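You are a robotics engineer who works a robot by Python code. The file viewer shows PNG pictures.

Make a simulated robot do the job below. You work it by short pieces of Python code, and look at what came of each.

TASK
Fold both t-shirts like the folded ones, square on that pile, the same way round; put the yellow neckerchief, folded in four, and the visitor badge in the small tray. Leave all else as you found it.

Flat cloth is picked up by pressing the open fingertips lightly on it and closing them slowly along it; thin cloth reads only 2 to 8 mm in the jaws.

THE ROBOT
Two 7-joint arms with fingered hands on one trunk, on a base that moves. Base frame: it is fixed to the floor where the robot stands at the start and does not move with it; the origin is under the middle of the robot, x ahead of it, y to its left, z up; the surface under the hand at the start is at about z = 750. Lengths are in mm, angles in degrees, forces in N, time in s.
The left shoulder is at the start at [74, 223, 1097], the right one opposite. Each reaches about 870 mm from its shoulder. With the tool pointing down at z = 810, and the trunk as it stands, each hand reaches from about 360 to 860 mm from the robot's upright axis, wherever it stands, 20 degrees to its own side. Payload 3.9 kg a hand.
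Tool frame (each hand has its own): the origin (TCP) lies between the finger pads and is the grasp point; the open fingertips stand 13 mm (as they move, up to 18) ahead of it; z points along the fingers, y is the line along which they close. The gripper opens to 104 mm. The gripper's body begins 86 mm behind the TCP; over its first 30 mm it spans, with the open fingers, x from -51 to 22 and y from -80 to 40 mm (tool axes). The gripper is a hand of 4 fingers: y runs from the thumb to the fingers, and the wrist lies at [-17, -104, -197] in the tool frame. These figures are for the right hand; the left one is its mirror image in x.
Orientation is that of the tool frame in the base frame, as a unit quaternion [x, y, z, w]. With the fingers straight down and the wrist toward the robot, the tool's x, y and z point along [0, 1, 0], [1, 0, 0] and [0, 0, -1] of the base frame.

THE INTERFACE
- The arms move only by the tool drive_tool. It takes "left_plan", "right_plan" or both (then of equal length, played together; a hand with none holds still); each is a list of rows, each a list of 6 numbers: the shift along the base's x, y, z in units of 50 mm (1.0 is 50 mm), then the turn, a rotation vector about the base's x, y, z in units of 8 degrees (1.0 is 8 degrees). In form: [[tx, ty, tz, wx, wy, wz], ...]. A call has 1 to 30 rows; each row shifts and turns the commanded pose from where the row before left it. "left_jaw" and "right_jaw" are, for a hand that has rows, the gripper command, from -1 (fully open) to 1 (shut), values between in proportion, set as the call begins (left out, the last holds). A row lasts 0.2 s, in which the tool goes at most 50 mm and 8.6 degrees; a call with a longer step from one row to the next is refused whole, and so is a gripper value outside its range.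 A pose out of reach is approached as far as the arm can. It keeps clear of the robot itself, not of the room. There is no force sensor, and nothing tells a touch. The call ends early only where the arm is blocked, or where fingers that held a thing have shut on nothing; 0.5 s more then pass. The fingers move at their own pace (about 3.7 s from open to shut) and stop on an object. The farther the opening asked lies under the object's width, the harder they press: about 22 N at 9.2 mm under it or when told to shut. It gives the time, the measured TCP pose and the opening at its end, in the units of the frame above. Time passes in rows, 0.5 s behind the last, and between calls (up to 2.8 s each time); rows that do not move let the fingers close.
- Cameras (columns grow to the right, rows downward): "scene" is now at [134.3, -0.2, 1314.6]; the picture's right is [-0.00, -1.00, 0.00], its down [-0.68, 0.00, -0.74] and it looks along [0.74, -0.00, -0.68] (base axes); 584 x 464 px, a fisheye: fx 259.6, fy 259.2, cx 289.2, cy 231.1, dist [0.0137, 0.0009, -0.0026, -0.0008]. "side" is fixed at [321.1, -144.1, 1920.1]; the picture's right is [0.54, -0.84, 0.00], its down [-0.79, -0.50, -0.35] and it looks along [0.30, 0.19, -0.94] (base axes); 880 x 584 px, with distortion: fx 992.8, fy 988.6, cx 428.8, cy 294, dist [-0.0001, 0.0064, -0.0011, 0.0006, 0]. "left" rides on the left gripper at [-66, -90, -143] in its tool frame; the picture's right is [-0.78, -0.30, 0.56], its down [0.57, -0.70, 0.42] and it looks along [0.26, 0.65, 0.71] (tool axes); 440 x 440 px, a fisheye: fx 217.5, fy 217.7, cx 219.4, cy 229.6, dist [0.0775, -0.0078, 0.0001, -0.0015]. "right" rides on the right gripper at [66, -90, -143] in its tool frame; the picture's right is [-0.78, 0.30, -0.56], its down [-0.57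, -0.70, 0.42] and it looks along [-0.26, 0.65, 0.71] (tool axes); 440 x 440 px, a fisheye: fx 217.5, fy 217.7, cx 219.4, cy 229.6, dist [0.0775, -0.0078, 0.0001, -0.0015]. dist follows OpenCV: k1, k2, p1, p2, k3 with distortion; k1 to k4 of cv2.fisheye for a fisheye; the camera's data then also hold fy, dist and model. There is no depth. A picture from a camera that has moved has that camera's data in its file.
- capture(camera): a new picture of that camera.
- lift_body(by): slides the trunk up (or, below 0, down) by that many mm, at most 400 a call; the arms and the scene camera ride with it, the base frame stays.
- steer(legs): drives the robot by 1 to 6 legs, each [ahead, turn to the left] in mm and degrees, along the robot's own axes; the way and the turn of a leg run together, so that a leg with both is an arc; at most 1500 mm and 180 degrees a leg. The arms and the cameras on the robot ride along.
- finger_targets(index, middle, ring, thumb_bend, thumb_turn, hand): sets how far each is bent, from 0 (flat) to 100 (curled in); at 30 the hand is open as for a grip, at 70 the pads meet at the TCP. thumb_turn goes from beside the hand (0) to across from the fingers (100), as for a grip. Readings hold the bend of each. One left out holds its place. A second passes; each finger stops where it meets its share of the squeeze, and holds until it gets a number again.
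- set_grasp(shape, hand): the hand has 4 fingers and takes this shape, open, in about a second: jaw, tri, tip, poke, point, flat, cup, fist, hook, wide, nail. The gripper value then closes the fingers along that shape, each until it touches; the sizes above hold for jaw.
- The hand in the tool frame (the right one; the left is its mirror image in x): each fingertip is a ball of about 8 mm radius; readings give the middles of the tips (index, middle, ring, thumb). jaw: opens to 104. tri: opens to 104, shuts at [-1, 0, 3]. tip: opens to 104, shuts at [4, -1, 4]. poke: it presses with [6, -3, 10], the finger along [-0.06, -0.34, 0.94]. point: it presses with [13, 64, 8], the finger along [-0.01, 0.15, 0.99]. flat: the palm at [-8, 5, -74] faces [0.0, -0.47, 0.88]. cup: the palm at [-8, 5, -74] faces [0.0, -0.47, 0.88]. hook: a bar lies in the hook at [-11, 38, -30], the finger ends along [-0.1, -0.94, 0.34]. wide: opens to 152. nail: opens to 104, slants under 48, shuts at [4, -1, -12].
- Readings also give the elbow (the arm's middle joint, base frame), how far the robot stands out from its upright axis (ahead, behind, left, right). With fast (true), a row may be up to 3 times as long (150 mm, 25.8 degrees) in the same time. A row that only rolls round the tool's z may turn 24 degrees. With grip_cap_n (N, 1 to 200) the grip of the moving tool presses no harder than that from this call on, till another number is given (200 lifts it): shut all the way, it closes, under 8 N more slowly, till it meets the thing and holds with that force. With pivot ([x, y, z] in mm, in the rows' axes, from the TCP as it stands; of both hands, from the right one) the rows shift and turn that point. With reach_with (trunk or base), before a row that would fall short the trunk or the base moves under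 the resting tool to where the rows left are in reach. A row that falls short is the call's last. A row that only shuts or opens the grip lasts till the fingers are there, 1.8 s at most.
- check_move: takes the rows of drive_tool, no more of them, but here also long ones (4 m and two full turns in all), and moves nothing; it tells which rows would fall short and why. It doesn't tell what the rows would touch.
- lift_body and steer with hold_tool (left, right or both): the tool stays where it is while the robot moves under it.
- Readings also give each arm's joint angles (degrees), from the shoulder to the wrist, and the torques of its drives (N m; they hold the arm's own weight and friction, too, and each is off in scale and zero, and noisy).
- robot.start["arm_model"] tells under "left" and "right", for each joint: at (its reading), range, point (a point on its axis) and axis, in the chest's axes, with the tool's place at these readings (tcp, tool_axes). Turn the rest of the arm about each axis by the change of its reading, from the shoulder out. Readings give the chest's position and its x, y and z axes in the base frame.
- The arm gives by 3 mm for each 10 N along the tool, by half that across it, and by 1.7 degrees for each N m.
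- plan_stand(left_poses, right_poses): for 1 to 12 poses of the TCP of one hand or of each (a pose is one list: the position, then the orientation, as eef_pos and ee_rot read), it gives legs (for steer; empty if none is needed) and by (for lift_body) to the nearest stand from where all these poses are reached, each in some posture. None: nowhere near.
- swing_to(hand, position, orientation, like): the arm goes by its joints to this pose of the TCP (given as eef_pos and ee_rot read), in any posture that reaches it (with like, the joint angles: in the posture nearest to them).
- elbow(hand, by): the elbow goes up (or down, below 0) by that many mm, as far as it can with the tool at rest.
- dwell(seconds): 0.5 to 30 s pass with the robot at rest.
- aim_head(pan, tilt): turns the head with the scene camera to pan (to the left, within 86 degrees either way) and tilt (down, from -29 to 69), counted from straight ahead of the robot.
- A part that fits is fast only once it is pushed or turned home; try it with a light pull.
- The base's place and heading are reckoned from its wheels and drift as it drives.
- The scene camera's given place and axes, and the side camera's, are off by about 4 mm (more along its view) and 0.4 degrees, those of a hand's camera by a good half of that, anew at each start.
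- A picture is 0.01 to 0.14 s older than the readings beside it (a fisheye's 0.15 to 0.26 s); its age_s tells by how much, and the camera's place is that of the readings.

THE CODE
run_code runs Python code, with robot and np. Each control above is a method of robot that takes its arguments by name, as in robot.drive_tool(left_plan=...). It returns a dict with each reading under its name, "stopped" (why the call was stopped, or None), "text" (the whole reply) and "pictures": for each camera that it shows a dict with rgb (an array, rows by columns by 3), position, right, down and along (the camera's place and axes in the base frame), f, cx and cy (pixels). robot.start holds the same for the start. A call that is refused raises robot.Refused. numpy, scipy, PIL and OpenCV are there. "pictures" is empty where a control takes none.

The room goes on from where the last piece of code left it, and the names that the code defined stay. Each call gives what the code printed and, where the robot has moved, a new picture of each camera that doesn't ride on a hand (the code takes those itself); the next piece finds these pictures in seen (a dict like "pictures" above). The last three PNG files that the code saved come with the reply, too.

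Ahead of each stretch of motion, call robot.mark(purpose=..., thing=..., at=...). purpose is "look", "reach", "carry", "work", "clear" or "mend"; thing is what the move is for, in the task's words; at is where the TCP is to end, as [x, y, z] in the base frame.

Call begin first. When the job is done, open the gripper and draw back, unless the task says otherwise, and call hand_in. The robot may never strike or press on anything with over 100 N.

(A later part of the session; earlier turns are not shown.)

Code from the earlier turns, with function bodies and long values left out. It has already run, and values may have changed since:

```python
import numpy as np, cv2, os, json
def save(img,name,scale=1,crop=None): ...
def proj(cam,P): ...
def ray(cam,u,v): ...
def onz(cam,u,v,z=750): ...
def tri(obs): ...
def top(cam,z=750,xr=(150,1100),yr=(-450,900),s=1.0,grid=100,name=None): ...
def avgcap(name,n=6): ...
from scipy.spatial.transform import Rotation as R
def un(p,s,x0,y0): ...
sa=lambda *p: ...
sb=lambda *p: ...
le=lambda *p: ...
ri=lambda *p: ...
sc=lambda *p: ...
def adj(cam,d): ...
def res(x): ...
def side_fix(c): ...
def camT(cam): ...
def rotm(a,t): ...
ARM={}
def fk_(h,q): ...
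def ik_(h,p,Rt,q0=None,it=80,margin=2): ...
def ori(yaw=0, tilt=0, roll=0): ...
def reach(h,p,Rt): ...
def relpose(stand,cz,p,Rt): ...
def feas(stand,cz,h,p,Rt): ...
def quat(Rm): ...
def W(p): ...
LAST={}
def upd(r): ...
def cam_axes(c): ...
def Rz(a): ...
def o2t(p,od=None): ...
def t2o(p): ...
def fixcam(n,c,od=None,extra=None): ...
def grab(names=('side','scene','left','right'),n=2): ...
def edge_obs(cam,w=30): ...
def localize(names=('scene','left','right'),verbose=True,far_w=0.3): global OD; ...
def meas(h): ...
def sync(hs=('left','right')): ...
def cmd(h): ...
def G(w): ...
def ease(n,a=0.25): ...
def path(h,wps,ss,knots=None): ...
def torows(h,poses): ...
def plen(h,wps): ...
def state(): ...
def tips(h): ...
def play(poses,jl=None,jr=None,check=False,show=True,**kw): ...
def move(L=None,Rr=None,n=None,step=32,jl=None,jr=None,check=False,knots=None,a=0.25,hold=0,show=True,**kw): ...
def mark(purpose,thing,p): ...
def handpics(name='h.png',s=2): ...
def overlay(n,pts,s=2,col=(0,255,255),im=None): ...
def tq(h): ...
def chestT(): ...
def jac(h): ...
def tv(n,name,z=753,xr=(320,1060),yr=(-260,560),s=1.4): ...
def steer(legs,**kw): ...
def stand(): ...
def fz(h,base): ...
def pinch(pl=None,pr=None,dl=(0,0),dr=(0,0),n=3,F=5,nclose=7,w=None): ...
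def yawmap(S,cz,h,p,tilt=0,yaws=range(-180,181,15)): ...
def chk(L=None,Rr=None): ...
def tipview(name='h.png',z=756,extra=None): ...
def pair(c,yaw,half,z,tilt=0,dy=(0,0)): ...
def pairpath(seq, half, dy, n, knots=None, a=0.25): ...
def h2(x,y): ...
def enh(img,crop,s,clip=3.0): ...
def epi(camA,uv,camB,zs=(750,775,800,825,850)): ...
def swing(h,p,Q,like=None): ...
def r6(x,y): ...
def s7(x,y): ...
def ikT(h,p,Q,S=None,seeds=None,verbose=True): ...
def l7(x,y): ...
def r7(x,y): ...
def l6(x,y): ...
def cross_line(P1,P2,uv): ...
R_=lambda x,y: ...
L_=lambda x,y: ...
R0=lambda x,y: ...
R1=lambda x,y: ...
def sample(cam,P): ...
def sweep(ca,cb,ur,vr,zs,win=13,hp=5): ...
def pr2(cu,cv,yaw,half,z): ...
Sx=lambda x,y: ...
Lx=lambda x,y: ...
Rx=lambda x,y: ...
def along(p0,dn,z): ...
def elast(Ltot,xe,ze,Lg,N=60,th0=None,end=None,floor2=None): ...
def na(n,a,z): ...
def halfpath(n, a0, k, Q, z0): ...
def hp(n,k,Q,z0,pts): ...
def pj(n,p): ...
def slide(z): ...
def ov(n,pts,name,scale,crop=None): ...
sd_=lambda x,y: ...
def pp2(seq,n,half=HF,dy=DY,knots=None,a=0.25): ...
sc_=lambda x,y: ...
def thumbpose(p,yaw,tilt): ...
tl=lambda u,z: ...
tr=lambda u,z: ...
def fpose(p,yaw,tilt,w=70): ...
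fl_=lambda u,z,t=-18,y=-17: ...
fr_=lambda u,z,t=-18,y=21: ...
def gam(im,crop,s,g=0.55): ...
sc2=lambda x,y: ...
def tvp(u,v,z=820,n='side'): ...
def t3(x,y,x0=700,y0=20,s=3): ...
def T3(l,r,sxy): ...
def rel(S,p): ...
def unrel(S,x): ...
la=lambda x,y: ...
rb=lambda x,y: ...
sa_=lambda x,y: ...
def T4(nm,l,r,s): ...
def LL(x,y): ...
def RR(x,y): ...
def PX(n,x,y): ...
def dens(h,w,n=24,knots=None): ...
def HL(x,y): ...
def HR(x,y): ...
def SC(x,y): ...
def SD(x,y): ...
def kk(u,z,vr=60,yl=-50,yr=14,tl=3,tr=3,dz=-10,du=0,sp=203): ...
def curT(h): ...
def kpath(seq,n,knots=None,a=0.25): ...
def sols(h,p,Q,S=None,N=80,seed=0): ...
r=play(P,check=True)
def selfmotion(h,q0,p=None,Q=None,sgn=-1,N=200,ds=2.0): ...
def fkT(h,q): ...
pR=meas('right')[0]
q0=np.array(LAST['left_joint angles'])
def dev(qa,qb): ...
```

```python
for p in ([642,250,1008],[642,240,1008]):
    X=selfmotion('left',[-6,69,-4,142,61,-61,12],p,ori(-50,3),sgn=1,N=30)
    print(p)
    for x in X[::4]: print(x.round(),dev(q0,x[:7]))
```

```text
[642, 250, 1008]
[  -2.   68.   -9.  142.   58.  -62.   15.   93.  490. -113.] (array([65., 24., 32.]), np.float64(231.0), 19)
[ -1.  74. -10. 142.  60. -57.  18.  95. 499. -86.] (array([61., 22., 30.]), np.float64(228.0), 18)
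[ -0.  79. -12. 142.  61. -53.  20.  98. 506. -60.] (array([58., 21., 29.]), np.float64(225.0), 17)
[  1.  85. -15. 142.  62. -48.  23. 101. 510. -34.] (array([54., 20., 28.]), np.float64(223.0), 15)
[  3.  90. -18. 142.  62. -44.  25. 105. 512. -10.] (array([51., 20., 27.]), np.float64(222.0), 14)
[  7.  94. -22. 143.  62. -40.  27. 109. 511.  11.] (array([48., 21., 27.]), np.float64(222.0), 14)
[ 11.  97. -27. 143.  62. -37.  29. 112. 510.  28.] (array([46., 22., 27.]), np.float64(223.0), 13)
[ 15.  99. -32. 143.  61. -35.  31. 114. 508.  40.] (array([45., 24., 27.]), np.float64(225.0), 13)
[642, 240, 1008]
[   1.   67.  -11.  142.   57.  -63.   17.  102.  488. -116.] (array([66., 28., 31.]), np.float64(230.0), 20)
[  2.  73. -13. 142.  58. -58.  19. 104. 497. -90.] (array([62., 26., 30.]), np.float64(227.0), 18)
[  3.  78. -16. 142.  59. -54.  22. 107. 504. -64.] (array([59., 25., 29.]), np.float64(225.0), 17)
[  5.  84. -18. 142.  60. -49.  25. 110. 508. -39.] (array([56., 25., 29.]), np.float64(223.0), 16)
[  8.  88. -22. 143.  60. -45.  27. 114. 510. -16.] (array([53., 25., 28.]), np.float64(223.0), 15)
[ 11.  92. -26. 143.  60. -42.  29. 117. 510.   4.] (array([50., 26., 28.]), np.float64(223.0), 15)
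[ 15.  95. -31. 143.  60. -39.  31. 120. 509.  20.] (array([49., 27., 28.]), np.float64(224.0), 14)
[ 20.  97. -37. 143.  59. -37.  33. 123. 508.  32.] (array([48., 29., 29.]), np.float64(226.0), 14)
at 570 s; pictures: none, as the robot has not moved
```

```python
S_=stand()
def near(h,p,Q,seed):
    a=relpose(S_[:3],S_[3],np.array(p,float),Q); q,e,pts=ik_(h,a[0],a[1],seed,80,margin=0.5); return q,e
pA=[636,260,1013];pB=[642,258,1006]
qa,e=near('left',pA,ori(-51,3),[-20,120,-3,142,60,-16,41]); print(qa.round(),e,dev(q0,qa))
for sd in ([-3,72,-7,142,60,-59,15],[0,85,-12,142,62,-48,21]):
    qb,e=near('left',pB,ori(-50,3),sd); print(qb.round(),e,dev(qa,qb))
```

```text
[-27. 122.   5. 141.  59. -15.  43.] 0.015650535355528523 (array([14., -8.,  8.]), np.float64(204.0), 3)
[ -4.  72.  -8. 142.  60. -59.  15.] 0.1069265592052688 (array([20., 32.,  8.]), np.float64(229.0), 7)
[ -2.  85. -12. 142.  63. -47.  21.] 0.2350954904919334 (array([15., 26.,  7.]), np.float64(222.0), 5)
at 570 s; pictures: none, as the robot has not moved
```

```python
qb,e=near('left',[645,266,1006],ori(-50,3),[-5,72,-6,142,60,-59,14]); print(qb.round(),e)
pR=np.array([640,105,1028.]); print(dev(q0,qb))
move(Rr=[(pR,ori(14,3))],n=3,show=False)
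r=swing('left',[645,266,1006],ori(-50,3),like=qb); print(r.get('stopped')); state()
C=grab(['left','right'],1); handpics('h.png')
```

```text
[ -5.  72.  -6. 141.  62. -58.  13.] 0.13632106892678741
(array([63., 18., 32.]), np.float64(193.0), 18)
Traceback (most recent call last):
  File "code240", line 4, in <module>
    r=swing('left',[645,266,1006],ori(-50,3),like=qb); print(r.get('stopped')); state()
  File "code48", line 5, in swing
    r=upd(robot.swing_to(**a)); sync([h]); return r
          ~~~~~~~~~~~~~~^^^^^
Refused: it found no way there; nothing moved
at 572 s; pictures: scene, side
```

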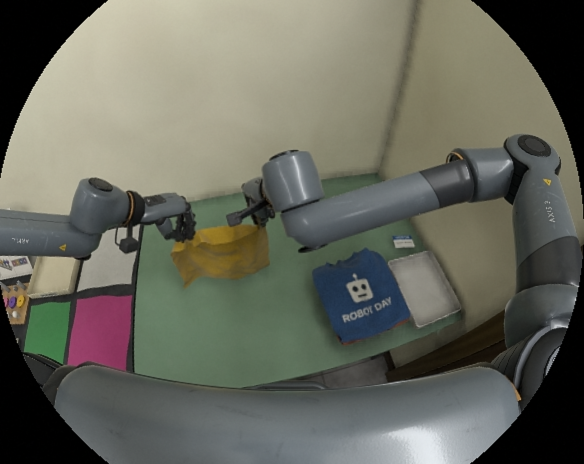

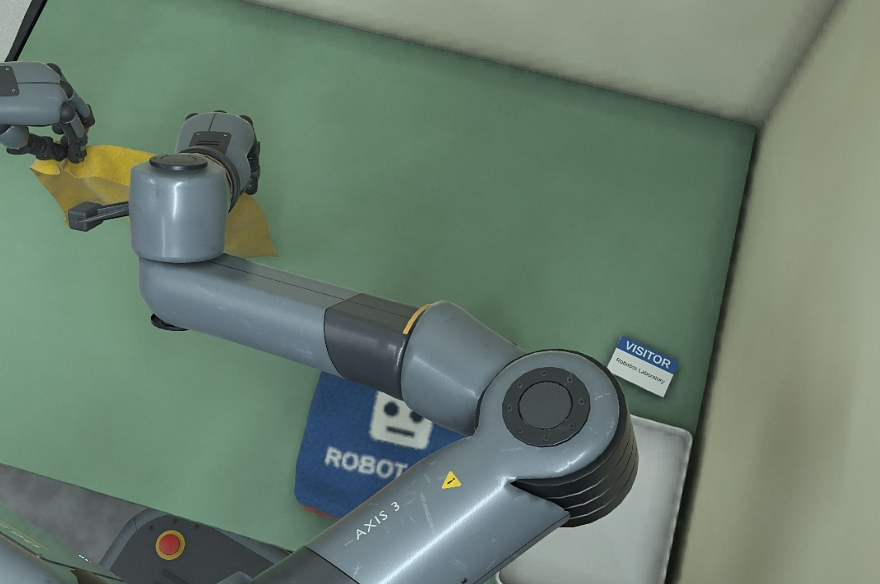

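```python
for p,yw_,sd in [([668,268,1006],-50,[0,72,-10,138,60,-58,16]),([668,268,1012],-50,[5,90,-20,138,62,-43,24])]:
    qb,e=near('left',p,ori(yw_,3),sd); d=dev(q0,qb); print(qb.round(),e,d)
    if d[1]>205: continue
    try:
        r=swing('left',p,ori(yw_,3),like=qb); print(r.get('stopped')); break
    except robot.Refused as ex: print('refused',ex)
state()
C=grab(['left','right'],1); handpics('h.png')
```

```text
[ -0.  73.  -9. 137.  64. -57.  12.] 0.004024631389991088 (array([68., 28., 37.]), np.float64(210.0), 19)
[  6.  92. -18. 138.  70. -42.  19.] 0.019072864151360343 (array([55., 25., 32.]), np.float64(202.0), 15)
refused it found no way there; nothing moved
left [ 628.1  268.3 1019.9] err [ 0.1  0.3 -0.1] rot err 0.2 w 0.0 q [-16.3, 132.9, -12.8, 136.2, 9.1, 2.1, 92.8] tq [7.87, 6.08, 5.4, -1.86, 0.15, 0.02, 0.04]
right [ 640.5  104.3 1028.6] err [ 0.5 -0.7  0.6] rot err 0.1 w 0.0 q [88.6, 49.7, -93.5, 127.6, 41.9, -61.4, 86.9] tq [12.9, 3.34, 8.12, 0.86, -1.59, 0.17, 0.08]
at 573 s; pictures: scene, side, h.png
```

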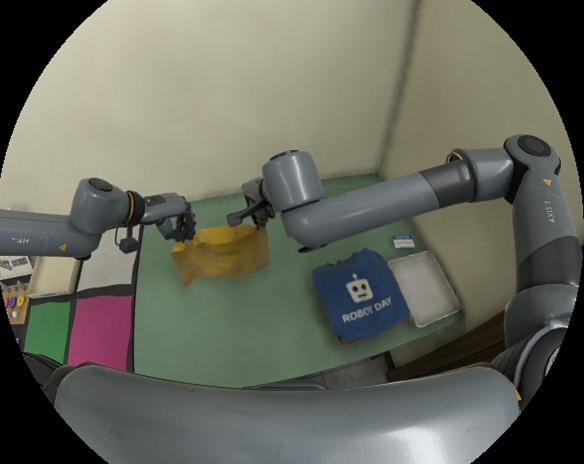

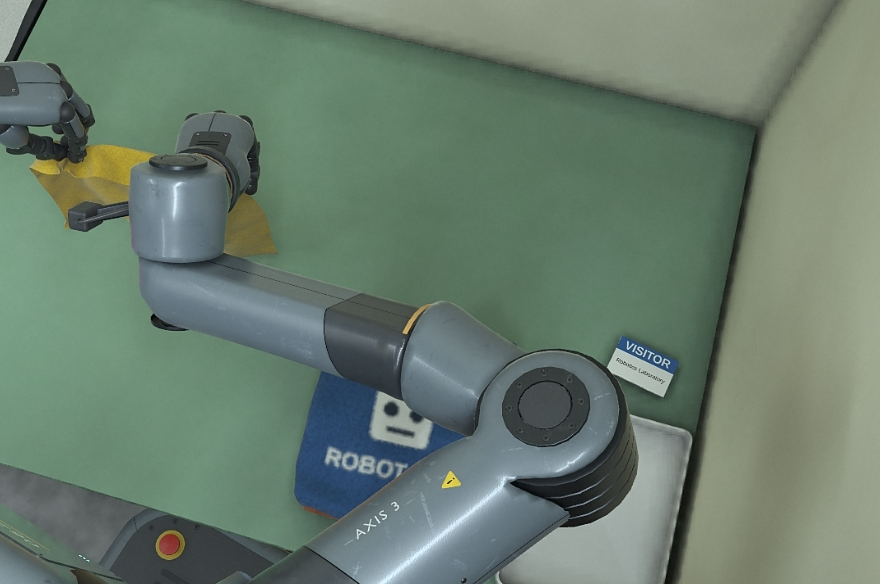

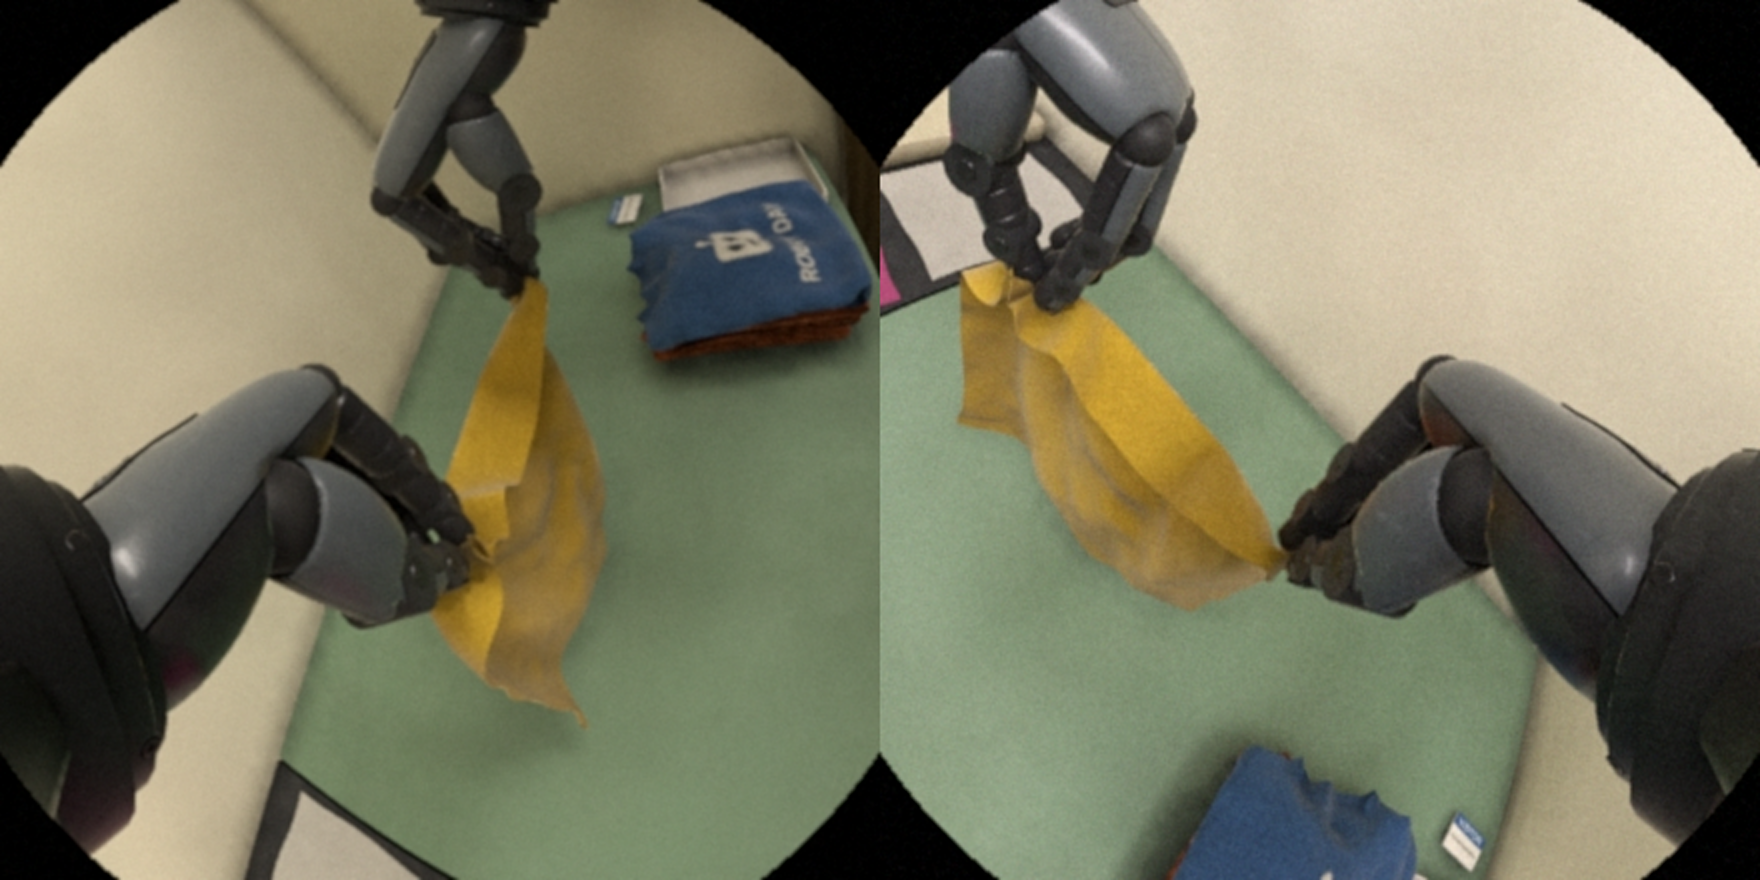

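```python
m=ARM['left']; 
# singular value of joint 2: axis 3 nearest to axis 1
qs=np.arange(95,120,.25); an=[]
for x in qs:
    _,_,pts,axs=fk_('left',np.array([0,x,0,130,0,0,0.])); an.append(np.degrees(np.arccos(abs(axs[0]@axs[2]))))
print(qs[np.argmin(an)],min(an))
q0=np.array(LAST['left_joint angles'])
for yw_ in(-36,-42,-46,-52):
  for u in(610,620,630,640,650):
    X=selfmotion('left',q0,[u,268,1020],ori(yw_,3),sgn=-1,N=130,ds=2.5)
    ok=(X[:,0]>-66)&(X[:,0]<170)&(np.abs(X[:,2])<147)
    k=np.argmin(ok) if not ok.all() else len(X)
    Y=X[:max(k,1)]; i=np.argmin(Y[:,1])
    print(yw_,u,'start',X[0,:7].round(),'min q2',Y[i,:7].round(),'max q4',Y[:,3].max().round())
```

```text
107.25 0.062183556280239985
-36 610 start [-10. 137. -19. 144.   0. -12. 116.] min q2 [  75.  114. -103.  154.   35.  -34.   62.] max q4 154.0
-36 620 start [-12. 134. -16. 144.  12. -14. 103.] min q2 [  79.  112. -106.  152.   36.  -34.   61.] max q4 152.0
-36 630 start [-15. 134. -13. 142.  14. -13. 102.] min q2 [-29. 111.   9. 146.  45. -32.  61.] max q4 147.0
-36 640 start [-18. 134.  -9. 140.  15. -12. 102.] min q2 [-66. 113.  45. 142.  45. -31.  60.] max q4 144.0
-36 650 start [-21. 135.  -6. 138.  16. -11. 102.] min q2 [-64. 114.  44. 140.  47. -30.  60.] max q4 141.0
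-42 610 start [ -8. 133. -21. 144.   9.  -9.  99.] min q2 [  74.  114. -101.  153.   42.  -30.   51.] max q4 153.0
-42 620 start [-12. 133. -17. 142.  11.  -8.  98.] min q2 [  76.  113. -101.  151.   44.  -30.   50.] max q4 151.0
-42 630 start [-15. 133. -13. 140.  12.  -7.  98.] min q2 [  86.  111. -111.  149.   45.  -30.   49.] max q4 149.0
-42 640 start [-18. 134. -10. 138.  13.  -6.  98.] min q2 [-65. 112.  45. 141.  53. -28.  48.] max q4 143.0
-42 650 start [-22. 134.  -6. 135.  14.  -6.  98.] min q2 [-65. 114.  45. 139.  55. -27.  48.] max q4 141.0
-46 610 start [ -8. 132. -21. 143.   9.  -5.  96.] min q2 [ 74. 114. -99. 152.  49. -28.  43.] max q4 152.0
-46 620 start [-12. 133. -17. 140.  10.  -4.  96.] min q2 [  76.  113. -100.  151.   51.  -28.   42.] max q4 151.0
-46 630 start [-16. 133. -13. 138.  11.  -3.  96.] min q2 [  83.  111. -106.  149.   52.  -28.   41.] max q4 149.0
-46 640 start [-19. 133.  -9. 136.  12.  -3.  96.] min q2 [-66. 112.  47. 140.  60. -27.  39.] max q4 142.0
-46 650 start [-22. 134.  -6. 134.  12.  -2.  96.] min q2 [-65. 114.  46. 138.  62. -26.  39.] max q4 140.0
-52 610 start [-10. 132. -20. 140.   7.   1.  93.] min q2 [ 75. 112. -94. 131. -78.  25. 167.] max q4 140.0
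-52 620 start [-13. 132. -16. 138.   8.   2.  93.] min q2 [-65. 112.  47. 122. -71.  25. 164.] max q4 138.0
-52 630 start [-17. 133. -12. 136.   9.   2.  93.] min q2 [-65. 113.  47. 120. -68.  24. 162.] max q4 136.0
-52 640 start [-21. 133.  -8. 133.  10.   3.  93.] min q2 [-65. 115.  46. 118. -65.  23. 159.] max q4 133.0
-52 650 start [-24. 133.  -5. 131.  11.   4.  92.] min q2 [-65. 117.  46. 116. -62.  23. 156.] max q4 131.0
at 573 s; pictures: none, as the robot has not moved
```

```python
def cross_u(v,z,yw_):
    lo,hi=560,700
    for it in range(9):
        u=(lo+hi)/2
        X=selfmotion('left',q0,[u,v,z],ori(yw_,3),sgn=-1,N=90,ds=2.5)
        k=np.argmax(np.abs(X[:,0]-X[0,0])>45) if (np.abs(X[:,0]-X[0,0])>45).any() else None
        if (X[:k,1]<105).any(): return u,X
        if k is None or X[k,0]>X[0,0]: lo=u
        else: hi=u
    return u,X
for v,z,yw_ in[(305,1020,-42),(305,1005,-42),(305,1005,-36),(305,990,-40)]:
    u,X=cross_u(v,z,yw_); i=np.argmin(np.abs(X[:,1]-107.25)); print(v,z,yw_,'u',round(u,1),X[0,:7].round(),X[i,:7].round(),X[-1].round(),X[:,3].max().round())
```

```text
305 1020 -42 u 659.3 [-13. 132. -18. 133.  12.  -0.  95.] [ 57. 111. -76. 124. -78.  26. 173.] [ 57. 111. -76. 124. -78.  26. 173.  99. 497.  96.] 133.0
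305 1005 -42 u 664.7 [-22. 130. -11. 131.  11.  -2.  94.] [-16. 108.  -4. 138.  62. -27.  35.] [   1.   16.    8.  137.   36.  -99.  -13.  105.  307. -276.] 139.0
305 1005 -36 u 664.7 [-21. 130. -12. 133.  13.  -8.  98.] [-54. 111.  30. 137.  50. -26.  52.] [-130.  111.  103.  135.   46.  -27.   51.   96.  494.   92.] 139.0
305 990 -40 u 653.8 [-24. 127. -11. 133.  10.  -6.  94.] [-49. 111.  22. 137.  49. -23.  49.] [-134.  111.  103.  135.   44.  -23.   47.   95.  495.   91.] 139.0
at 573 s; pictures: none, as the robot has not moved
```

```python
u,X=cross_u(305,1005,-38); print(u)
P=kpath([[u,305,1005,-38,3,660,106,1030,14,3]],5)
r=play(P,check=True)
if 'every row' in r['text']:
    play(P); q0=np.array(LAST['left_joint angles'])
    print(selfmotion('left',q0,sgn=-1,N=100,ds=2.5)[::6].round()); print(cross_u(305,1005,-38)[0],fkT('left',q0)[0])
```

```text
664.7265625
every row is in reach
left fingertips at the last pose, as now bent (base frame): [[556.0, 467.0, 1001.0], [560.0, 485.0, 1002.0], [563.0, 503.0, 1004.0], [546.0, 480.0, 1003.0]]
right fingertips at the last pose, as now bent (base frame): [[601.0, 290.0, 1026.0], [608.0, 273.0, 1027.0], [618.0, 258.0, 1029.0], [598.0, 278.0, 1027.0]]
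left [ 664.9  304.2 1004.5] err [ 0.2 -0.8 -0.5] rot err 0.2 w 0.0 q [-21.7, 130.4, -10.7, 132.6, 12.9, -5.6, 96.2] tq [7.99, 7.25, 4.8, -2.41, 0.09, -0.58, 0.0]
right [ 660.5  106.1 1029.9] err [ 0.5  0.1 -0.1] rot err 0.1 w 0.0 q [89.5, 48.1, -93.6, 123.6, 43.6, -59.3, 85.3] tq [13.36, 4.25, 8.06, 0.52, -1.51, -0.41, 0.02]
[[ -22.  130.  -11.  133.   13.   -6.   96.  130.  452.  167.]
 [ -21.  129.  -10.  134.   23.   -8.   86.  126.  456.  162.]
 [ -20.  126.   -9.  136.   33.  -11.   75.  122.  463.  153.]
 [ -20.  123.   -8.  137.   42.  -15.   65.  115.  473.  140.]
 [ -20.  117.   -5.  138.   49.  -20.   55.  107.  485.  118.]
 [ -26.  112.    3.  138.   53.  -24.   49.  100.  494.   99.]
 [ -37.  112.   14.  137.   54.  -25.   48.   99.  495.   95.]
 [ -47.  111.   24.  137.   54.  -25.   48.   98.  495.   94.]
 [ -58.  111.   35.  136.   53.  -25.   47.   98.  495.   94.]
 [ -69.  111.   45.  136.   53.  -25.   47.   97.  494.   93.]
 [ -80.  111.   56.  135.   53.  -25.   47.   97.  494.   93.]
 [ -90.  111.   66.  135.   52.  -26.   47.   97.  494.   93.]
 [-101.  111.   76.  134.   51.  -26.   46.   97.  494.   92.]
 [-112.  111.   86.  134.   51.  -26.   46.   97.  494.   92.]
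 [-123.  111.   97.  134.   50.  -26.   46.   97.  494.   92.]
 [-134.  111.  107.  135.   49.  -26.   46.   97.  494.   91.]
 [-145.  111.  117.  135.   48.  -26.   46.   97.  495.   91.]]
664.7265625 [ 664.38  303.94 1004.48]
at 575 s; pictures: scene, side
```

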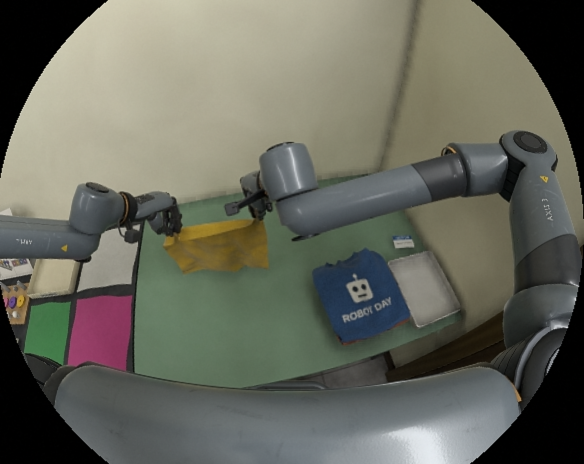

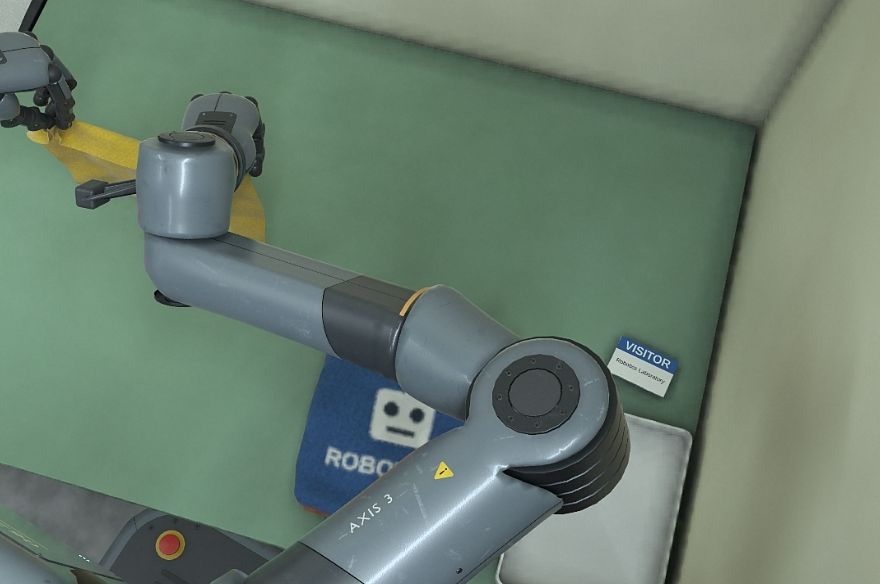

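```python
r=upd(robot.elbow(hand='left',by=-260)); print(r['text'][:400]); state(); print(LAST['left_elbow'])
```

```text
time_s: 577.4
left_eef_pos: [551.1, 476.7, 1005.1]
left_ee_rot: [0.828, 0.56, 0.012, 0.02]
left_grip_width: 0.0
left_shape: jaw
left_bend: [70.0, 71.0, 72.0, 70.0, 100.0]
left_fingertips: [[-7.4, 7.7, 4.1], [11.6, 3.8, 3.6], [29.4, 0.9, 0.8], [1.4, -5.4, 2.6]]
left_joint angles: [-18.1, 112.9, -4.8, 138.8, 54.0, -24.0, 48.7]
left_joint torques: [7.34, 8.39, 6.67, -1.25, -0.85, -0.04, 0.02]
left_el
left [ 664.3  305.2 1005.1] err [-0.4  0.2  0.1] rot err 0.4 w 0.0 q [-18.1, 112.9, -4.8, 138.8, 54.0, -24.0, 48.7] tq [7.34, 8.39, 6.67, -1.25, -0.85, -0.04, 0.02]
right [ 660.2  106.4 1029.9] err [ 0.2  0.4 -0.1] rot err 0.0 w 0.0 q [89.5, 48.1, -93.6, 123.6, 43.7, -59.3, 85.3] tq [13.84, 4.22, 7.66, 0.5, -1.42, -0.4, 0.0]
[173.0, 684.9, 1349.1]
at 578 s; pictures: scene, side
```

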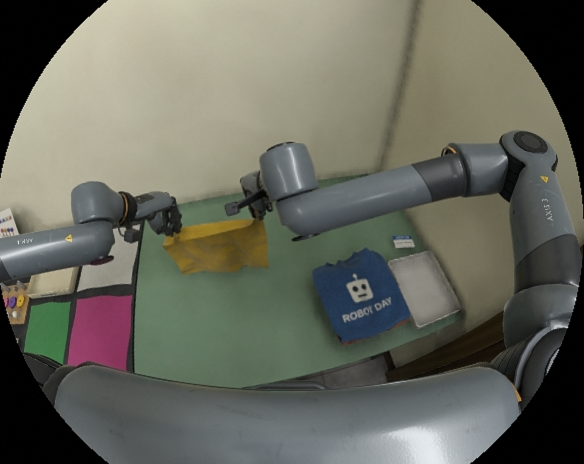

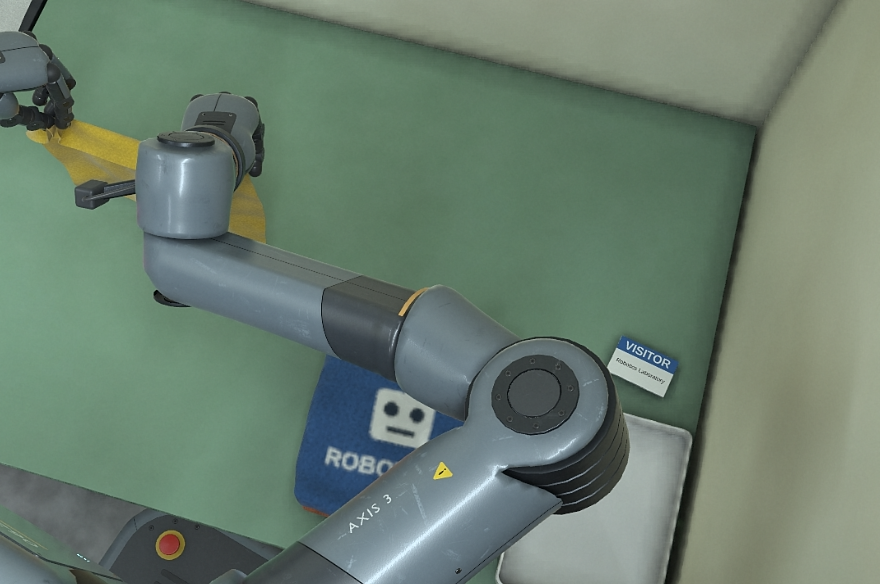

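```python
print([l for l in r['text'].split('\n') if 'elbow' in l])
def k2(u,z,dz=-25,yl=-42,vr=104,du=4): return kk(u,z,vr,yl=yl,dz=dz,du=du,sp=201)
seq2=[k2(690,995),k2(745,958,dz=-24),k2(810,900,dz=-18,yl=-45),k2(868,848,dz=-12,yl=-48),k2(905,833,dz=-10,yl=-50)]
P=kpath(seq2,20)
r=play(P,check=True)
q=np.array(LAST['left_joint angles']); S_=stand()
for p,Q in P['left']:
    q,e=near('left',p,Q,q); print(p.round(),q.round(),round(e,1))
```

```text
['left_elbow: [173.0, 684.9, 1349.1]', 'right_elbow: [475.1, -128.0, 1300.2]']
right hand would fall short: row 18, 19, 20 (row 18: the arm is stretched; short by 11.0 mm and 0.0 degrees; the last pose is in reach with the trunk moved by -100.0 mm; with reach_with the robot looks for a place from which the rows are in reach)
left fingertips at the last pose, as now bent (base frame): [[788.0, 535.0, 819.0], [796.0, 552.0, 820.0], [803.0, 569.0, 822.0], [782.0, 549.0, 821.0]]
right fingertips at the last pose, as now bent (base frame): [[837.0, 357.0, 829.0], [844.0, 340.0, 830.0], [854.0, 325.0, 832.0], [834.0, 345.0, 830.0]]
[ 667.  305. 1001.] [-27. 117.   2. 137.  49. -19.  54.] 0.0
[673. 305. 994.] [-35. 120.   7. 134.  45. -15.  59.] 0.0
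[680. 305. 984.] [-44. 123.  13. 130.  40. -11.  63.] 0.0
[691. 305. 972.] [-54. 125.  21. 125.  35.  -8.  67.] 0.0
[706. 305. 961.] [-64. 127.  29. 120.  31.  -6.  71.] 0.0
[723. 305. 950.] [-66. 132.  28. 113.  15.  -1.  89.] 4.0
[739. 305. 940.] [-66. 137.  29. 113.  48.  -2.  61.] 13.1
[755. 305. 930.] [-63. 146.  33. 107. 142.  -0. -23.] 6.9
[770. 305. 918.] [-66. 146.  33. 106. 125.   2.  -7.] 12.8
[784. 305. 907.] [-66. 146.  33. 106. 125.   1.  -8.] 29.3
[798. 305. 895.] [-66. 146.  32. 106. 123.   2.  -7.] 45.8
[812. 305. 883.] [-66. 146.  32. 106. 123.   3.  -8.] 62.6
[827. 305. 871.] [-66. 146.  31. 106. 123.   3.  -9.] 79.8
[840. 305. 859.] [-66. 146.  31. 105. 123.   4. -10.] 97.4
[855. 305. 847.] [-66. 146.  31. 105. 123.   4. -10.] 114.7
[870. 305. 837.] [-66. 146.  31. 105. 123.   4. -11.] 131.2
[884. 305. 831.] [-66. 146.  31. 104. 123.   4. -12.] 144.6
[896. 305. 827.] [-66. 146.  31. 103. 123.   4. -12.] 154.8
[904. 305. 824.] [-66. 146.  31. 103. 123.   4. -13.] 161.9
[909. 305. 823.] [-66. 146.  31. 103. 123.   4. -13.] 165.7
at 578 s; pictures: scene, side
```

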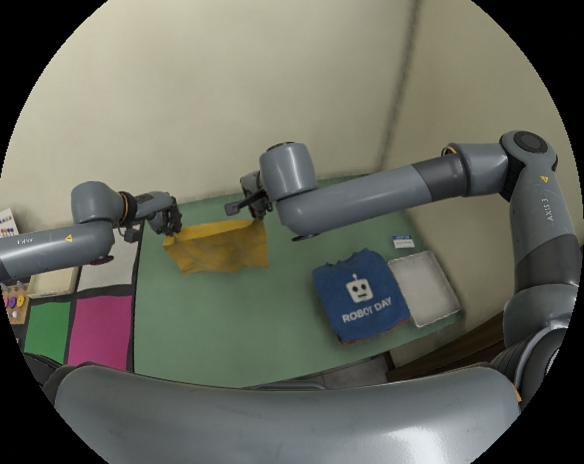

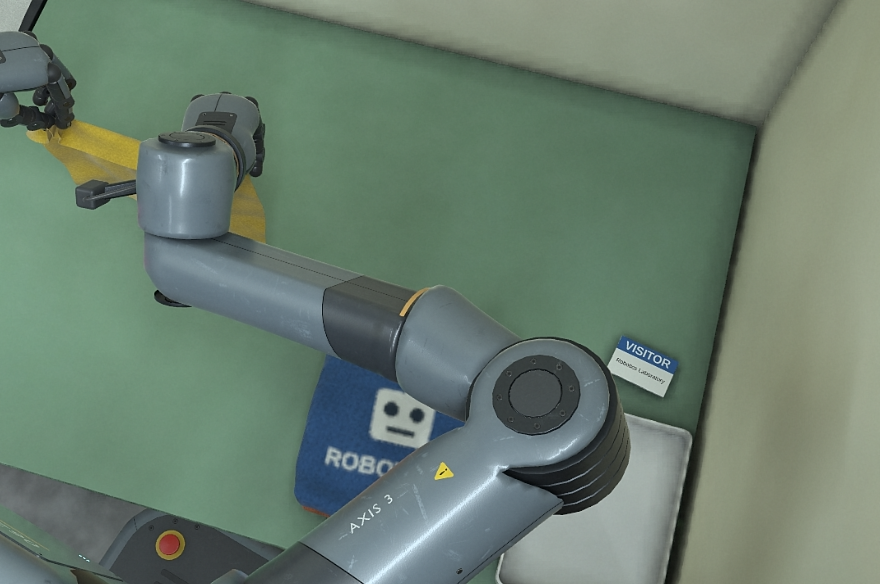

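```python
q0=np.array(LAST['left_joint angles']); pR=meas('right')[0]
for p,sd in[([666,300,1005],[-12,92,-8,139,60,-40,36]),([666,300,1005],[-12,100,-8,139,58,-33,42])]:
    qb,e=near('left',p,ori(-38,3),sd); d=dev(q0,qb); print(qb.round(),e,d)
    try:
        r=swing('left',p,ori(-38,3),like=qb); print(r.get('stopped')); break
    except robot.Refused as ex: print('refused',ex)
state()
```

```text
[-10.  93.  -7. 140.  57. -41.  35.] 0.01377591836083029 (array([3., 4., 1.]), np.float64(202.0), 1)
None
left [ 666.3  300.5 1004.7] err [0. 0. 0.] rot err 0.0 w 0.0 q [-11.4, 93.3, -5.0, 139.7, 58.1, -41.4, 34.5] tq [7.05, 8.95, 7.86, 1.05, -1.04, 0.58, 0.06]
right [ 660.2  105.5 1029.4] err [ 0.2 -0.5 -0.6] rot err 0.1 w 0.0 q [89.9, 48.4, -93.4, 123.8, 44.3, -59.5, 85.0] tq [14.02, 4.07, 8.54, 1.08, -1.35, -0.09, 0.01]
at 579 s; pictures: scene, side
```

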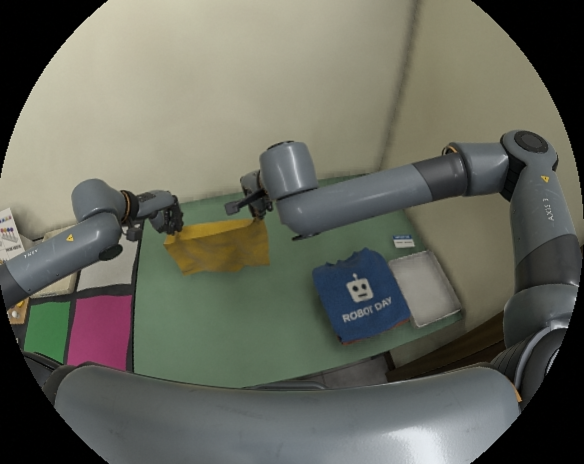

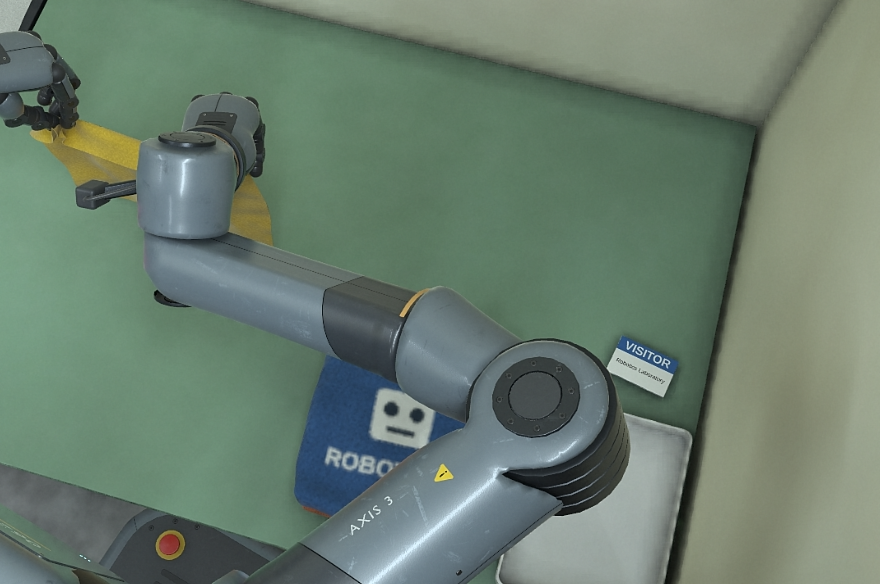

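```python
def k2(u,z,dz=-25,yl=-42,vr=100,du=4,t=3): return kk(u,z,vr,yl=yl,dz=dz,du=du,sp=201,tl=t,tr=t)
seq2=[k2(688,996,yl=-40),k2(742,960,dz=-24),k2(808,902,dz=-18,yl=-45,t=6),k2(865,850,dz=-12,yl=-47,t=10),k2(903,835,dz=-10,yl=-48,t=13)]
P=kpath(seq2,22)
r=play(P,check=True)
def simq(P):
    global S_; S_=stand()
    for h in P:
        q=np.array(LAST[h+'_joint angles']); o=[]
        for p,Q in P[h]:
            q,e=near(h,p,Q,q); o.append(np.r_[p,q,e])
        o=np.array(o); print(h); print(o[np.unique(np.r_[np.arange(0,len(o),4),len(o)-1])].round())
simq(P)
```

```text
every row is in reach
left fingertips at the last pose, as now bent (base frame): [[788.0, 530.0, 823.0], [795.0, 547.0, 823.0], [801.0, 564.0, 825.0], [781.0, 544.0, 822.0]]
right fingertips at the last pose, as now bent (base frame): [[836.0, 353.0, 832.0], [844.0, 336.0, 832.0], [853.0, 321.0, 834.0], [833.0, 341.0, 831.0]]
left
[[ 668.  301. 1001.  -10.   93.   -7.  139.   58.  -41.   34.    0.]
 [ 698.  301.  966.    3.   85.  -22.  131.   57.  -42.   26.    0.]
 [ 756.  301.  928.   16.   75.  -32.  117.   61.  -43.   14.    0.]
 [ 809.  301.  887.   23.   66.  -37.  101.   67.  -39.   -0.    0.]
 [ 859.  301.  843.   29.   56.  -40.   83.   78.  -35.  -19.    0.]
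 [ 903.  301.  826.   36.   48.  -38.   65.   90.  -36.  -39.    0.]
 [ 907.  301.  825.   37.   47.  -37.   63.   91.  -36.  -41.    0.]]
right
[[ 662.  105. 1026.   90.   48.  -94.  123.   44.  -59.   85.    0.]
 [ 694.  100.  991.   86.   44.  -96.  115.   41.  -55.   83.    0.]
 [ 752.  100.  952.   84.   36.  -97.   99.   42.  -47.   79.    0.]
 [ 805.  100.  905.   80.   28.  -99.   82.   38.  -39.   77.    0.]
 [ 855.  100.  856.   74.   16. -100.   59.   35.  -28.   75.    0.]
 [ 899.  100.  836.   72.   -0. -105.   30.   49.  -16.   64.    0.]
 [ 903.  100.  835.   72.   -4. -108.   23.   58.  -14.   57.    0.]]
at 580 s; pictures: scene, side
```

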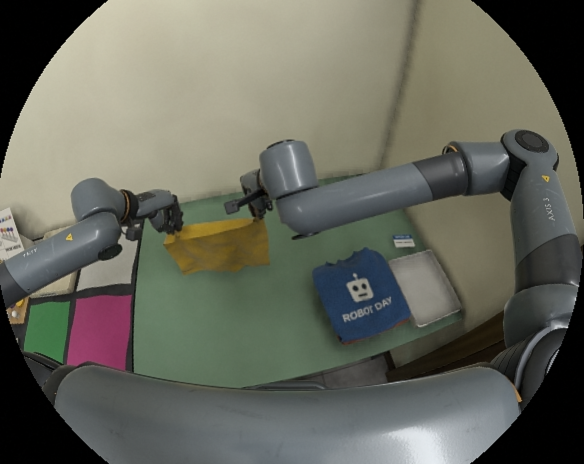

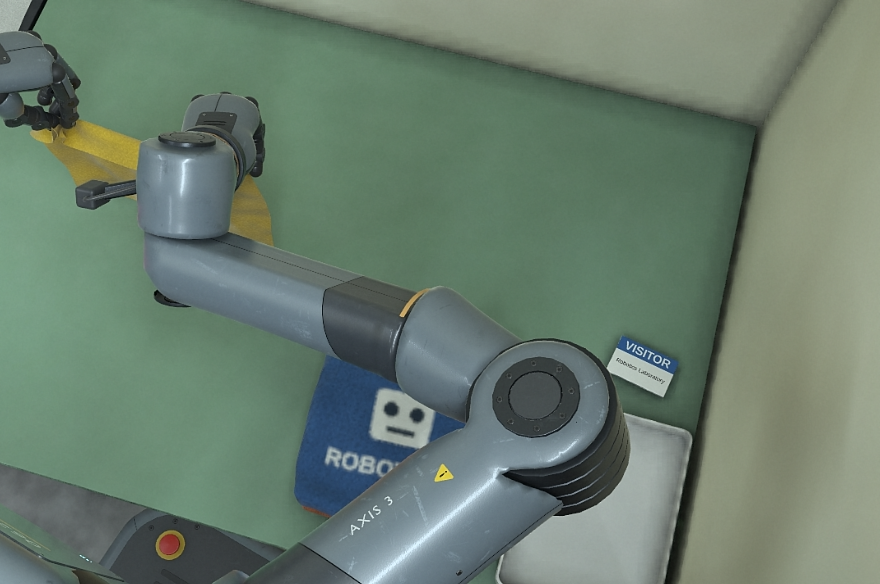

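```python
_play0=play
def play(poses,jl=None,jr=None,check=False,show=True,**kw):
    r=_play0(poses,jl,jr,check,show,**kw)
    if not check and ('out of reach' in r['text'] or 'cut short' in r['text']):
        print([l for l in r['text'].split('\n') if 'reach' in l or 'cut' in l]); sync(list(poses)); raise RuntimeError('short')
    return r
seq2[-1]=k2(897,836,dz=-10,yl=-48,t=13)
P=kpath(seq2,22)
mark('work','yellow neckerchief',[897,100,836])
play(P)
C=grab(['left','right','side','scene'],2); handpics('h.png')
tv('scene','t1.png',z=753,xr=(600,1000),yr=(20,440),s=2.2); tv('side','t2.png',z=753,xr=(600,1000),yr=(20,440),s=2.2)
```

```text
left [900.4 300.5 826.2] err [-0.6 -0.5  0.2] rot err 0.3 w 0.0 q [35.1, 47.3, -36.7, 65.2, 89.2, -36.2, -39.7] tq [16.08, 10.58, 6.74, 3.81, -0.59, 0.8, 0.05]
right [897.2  99.6 836.5] err [ 0.2 -0.4  0.5] rot err 0.2 w 0.0 q [70.7, 0.6, -102.4, 30.5, 43.7, -16.2, 65.4] tq [17.65, 2.08, 3.62, -1.91, -0.96, 0.22, 0.06]
at 585 s; pictures: scene, side, h.png, t1.png, t2.png
```

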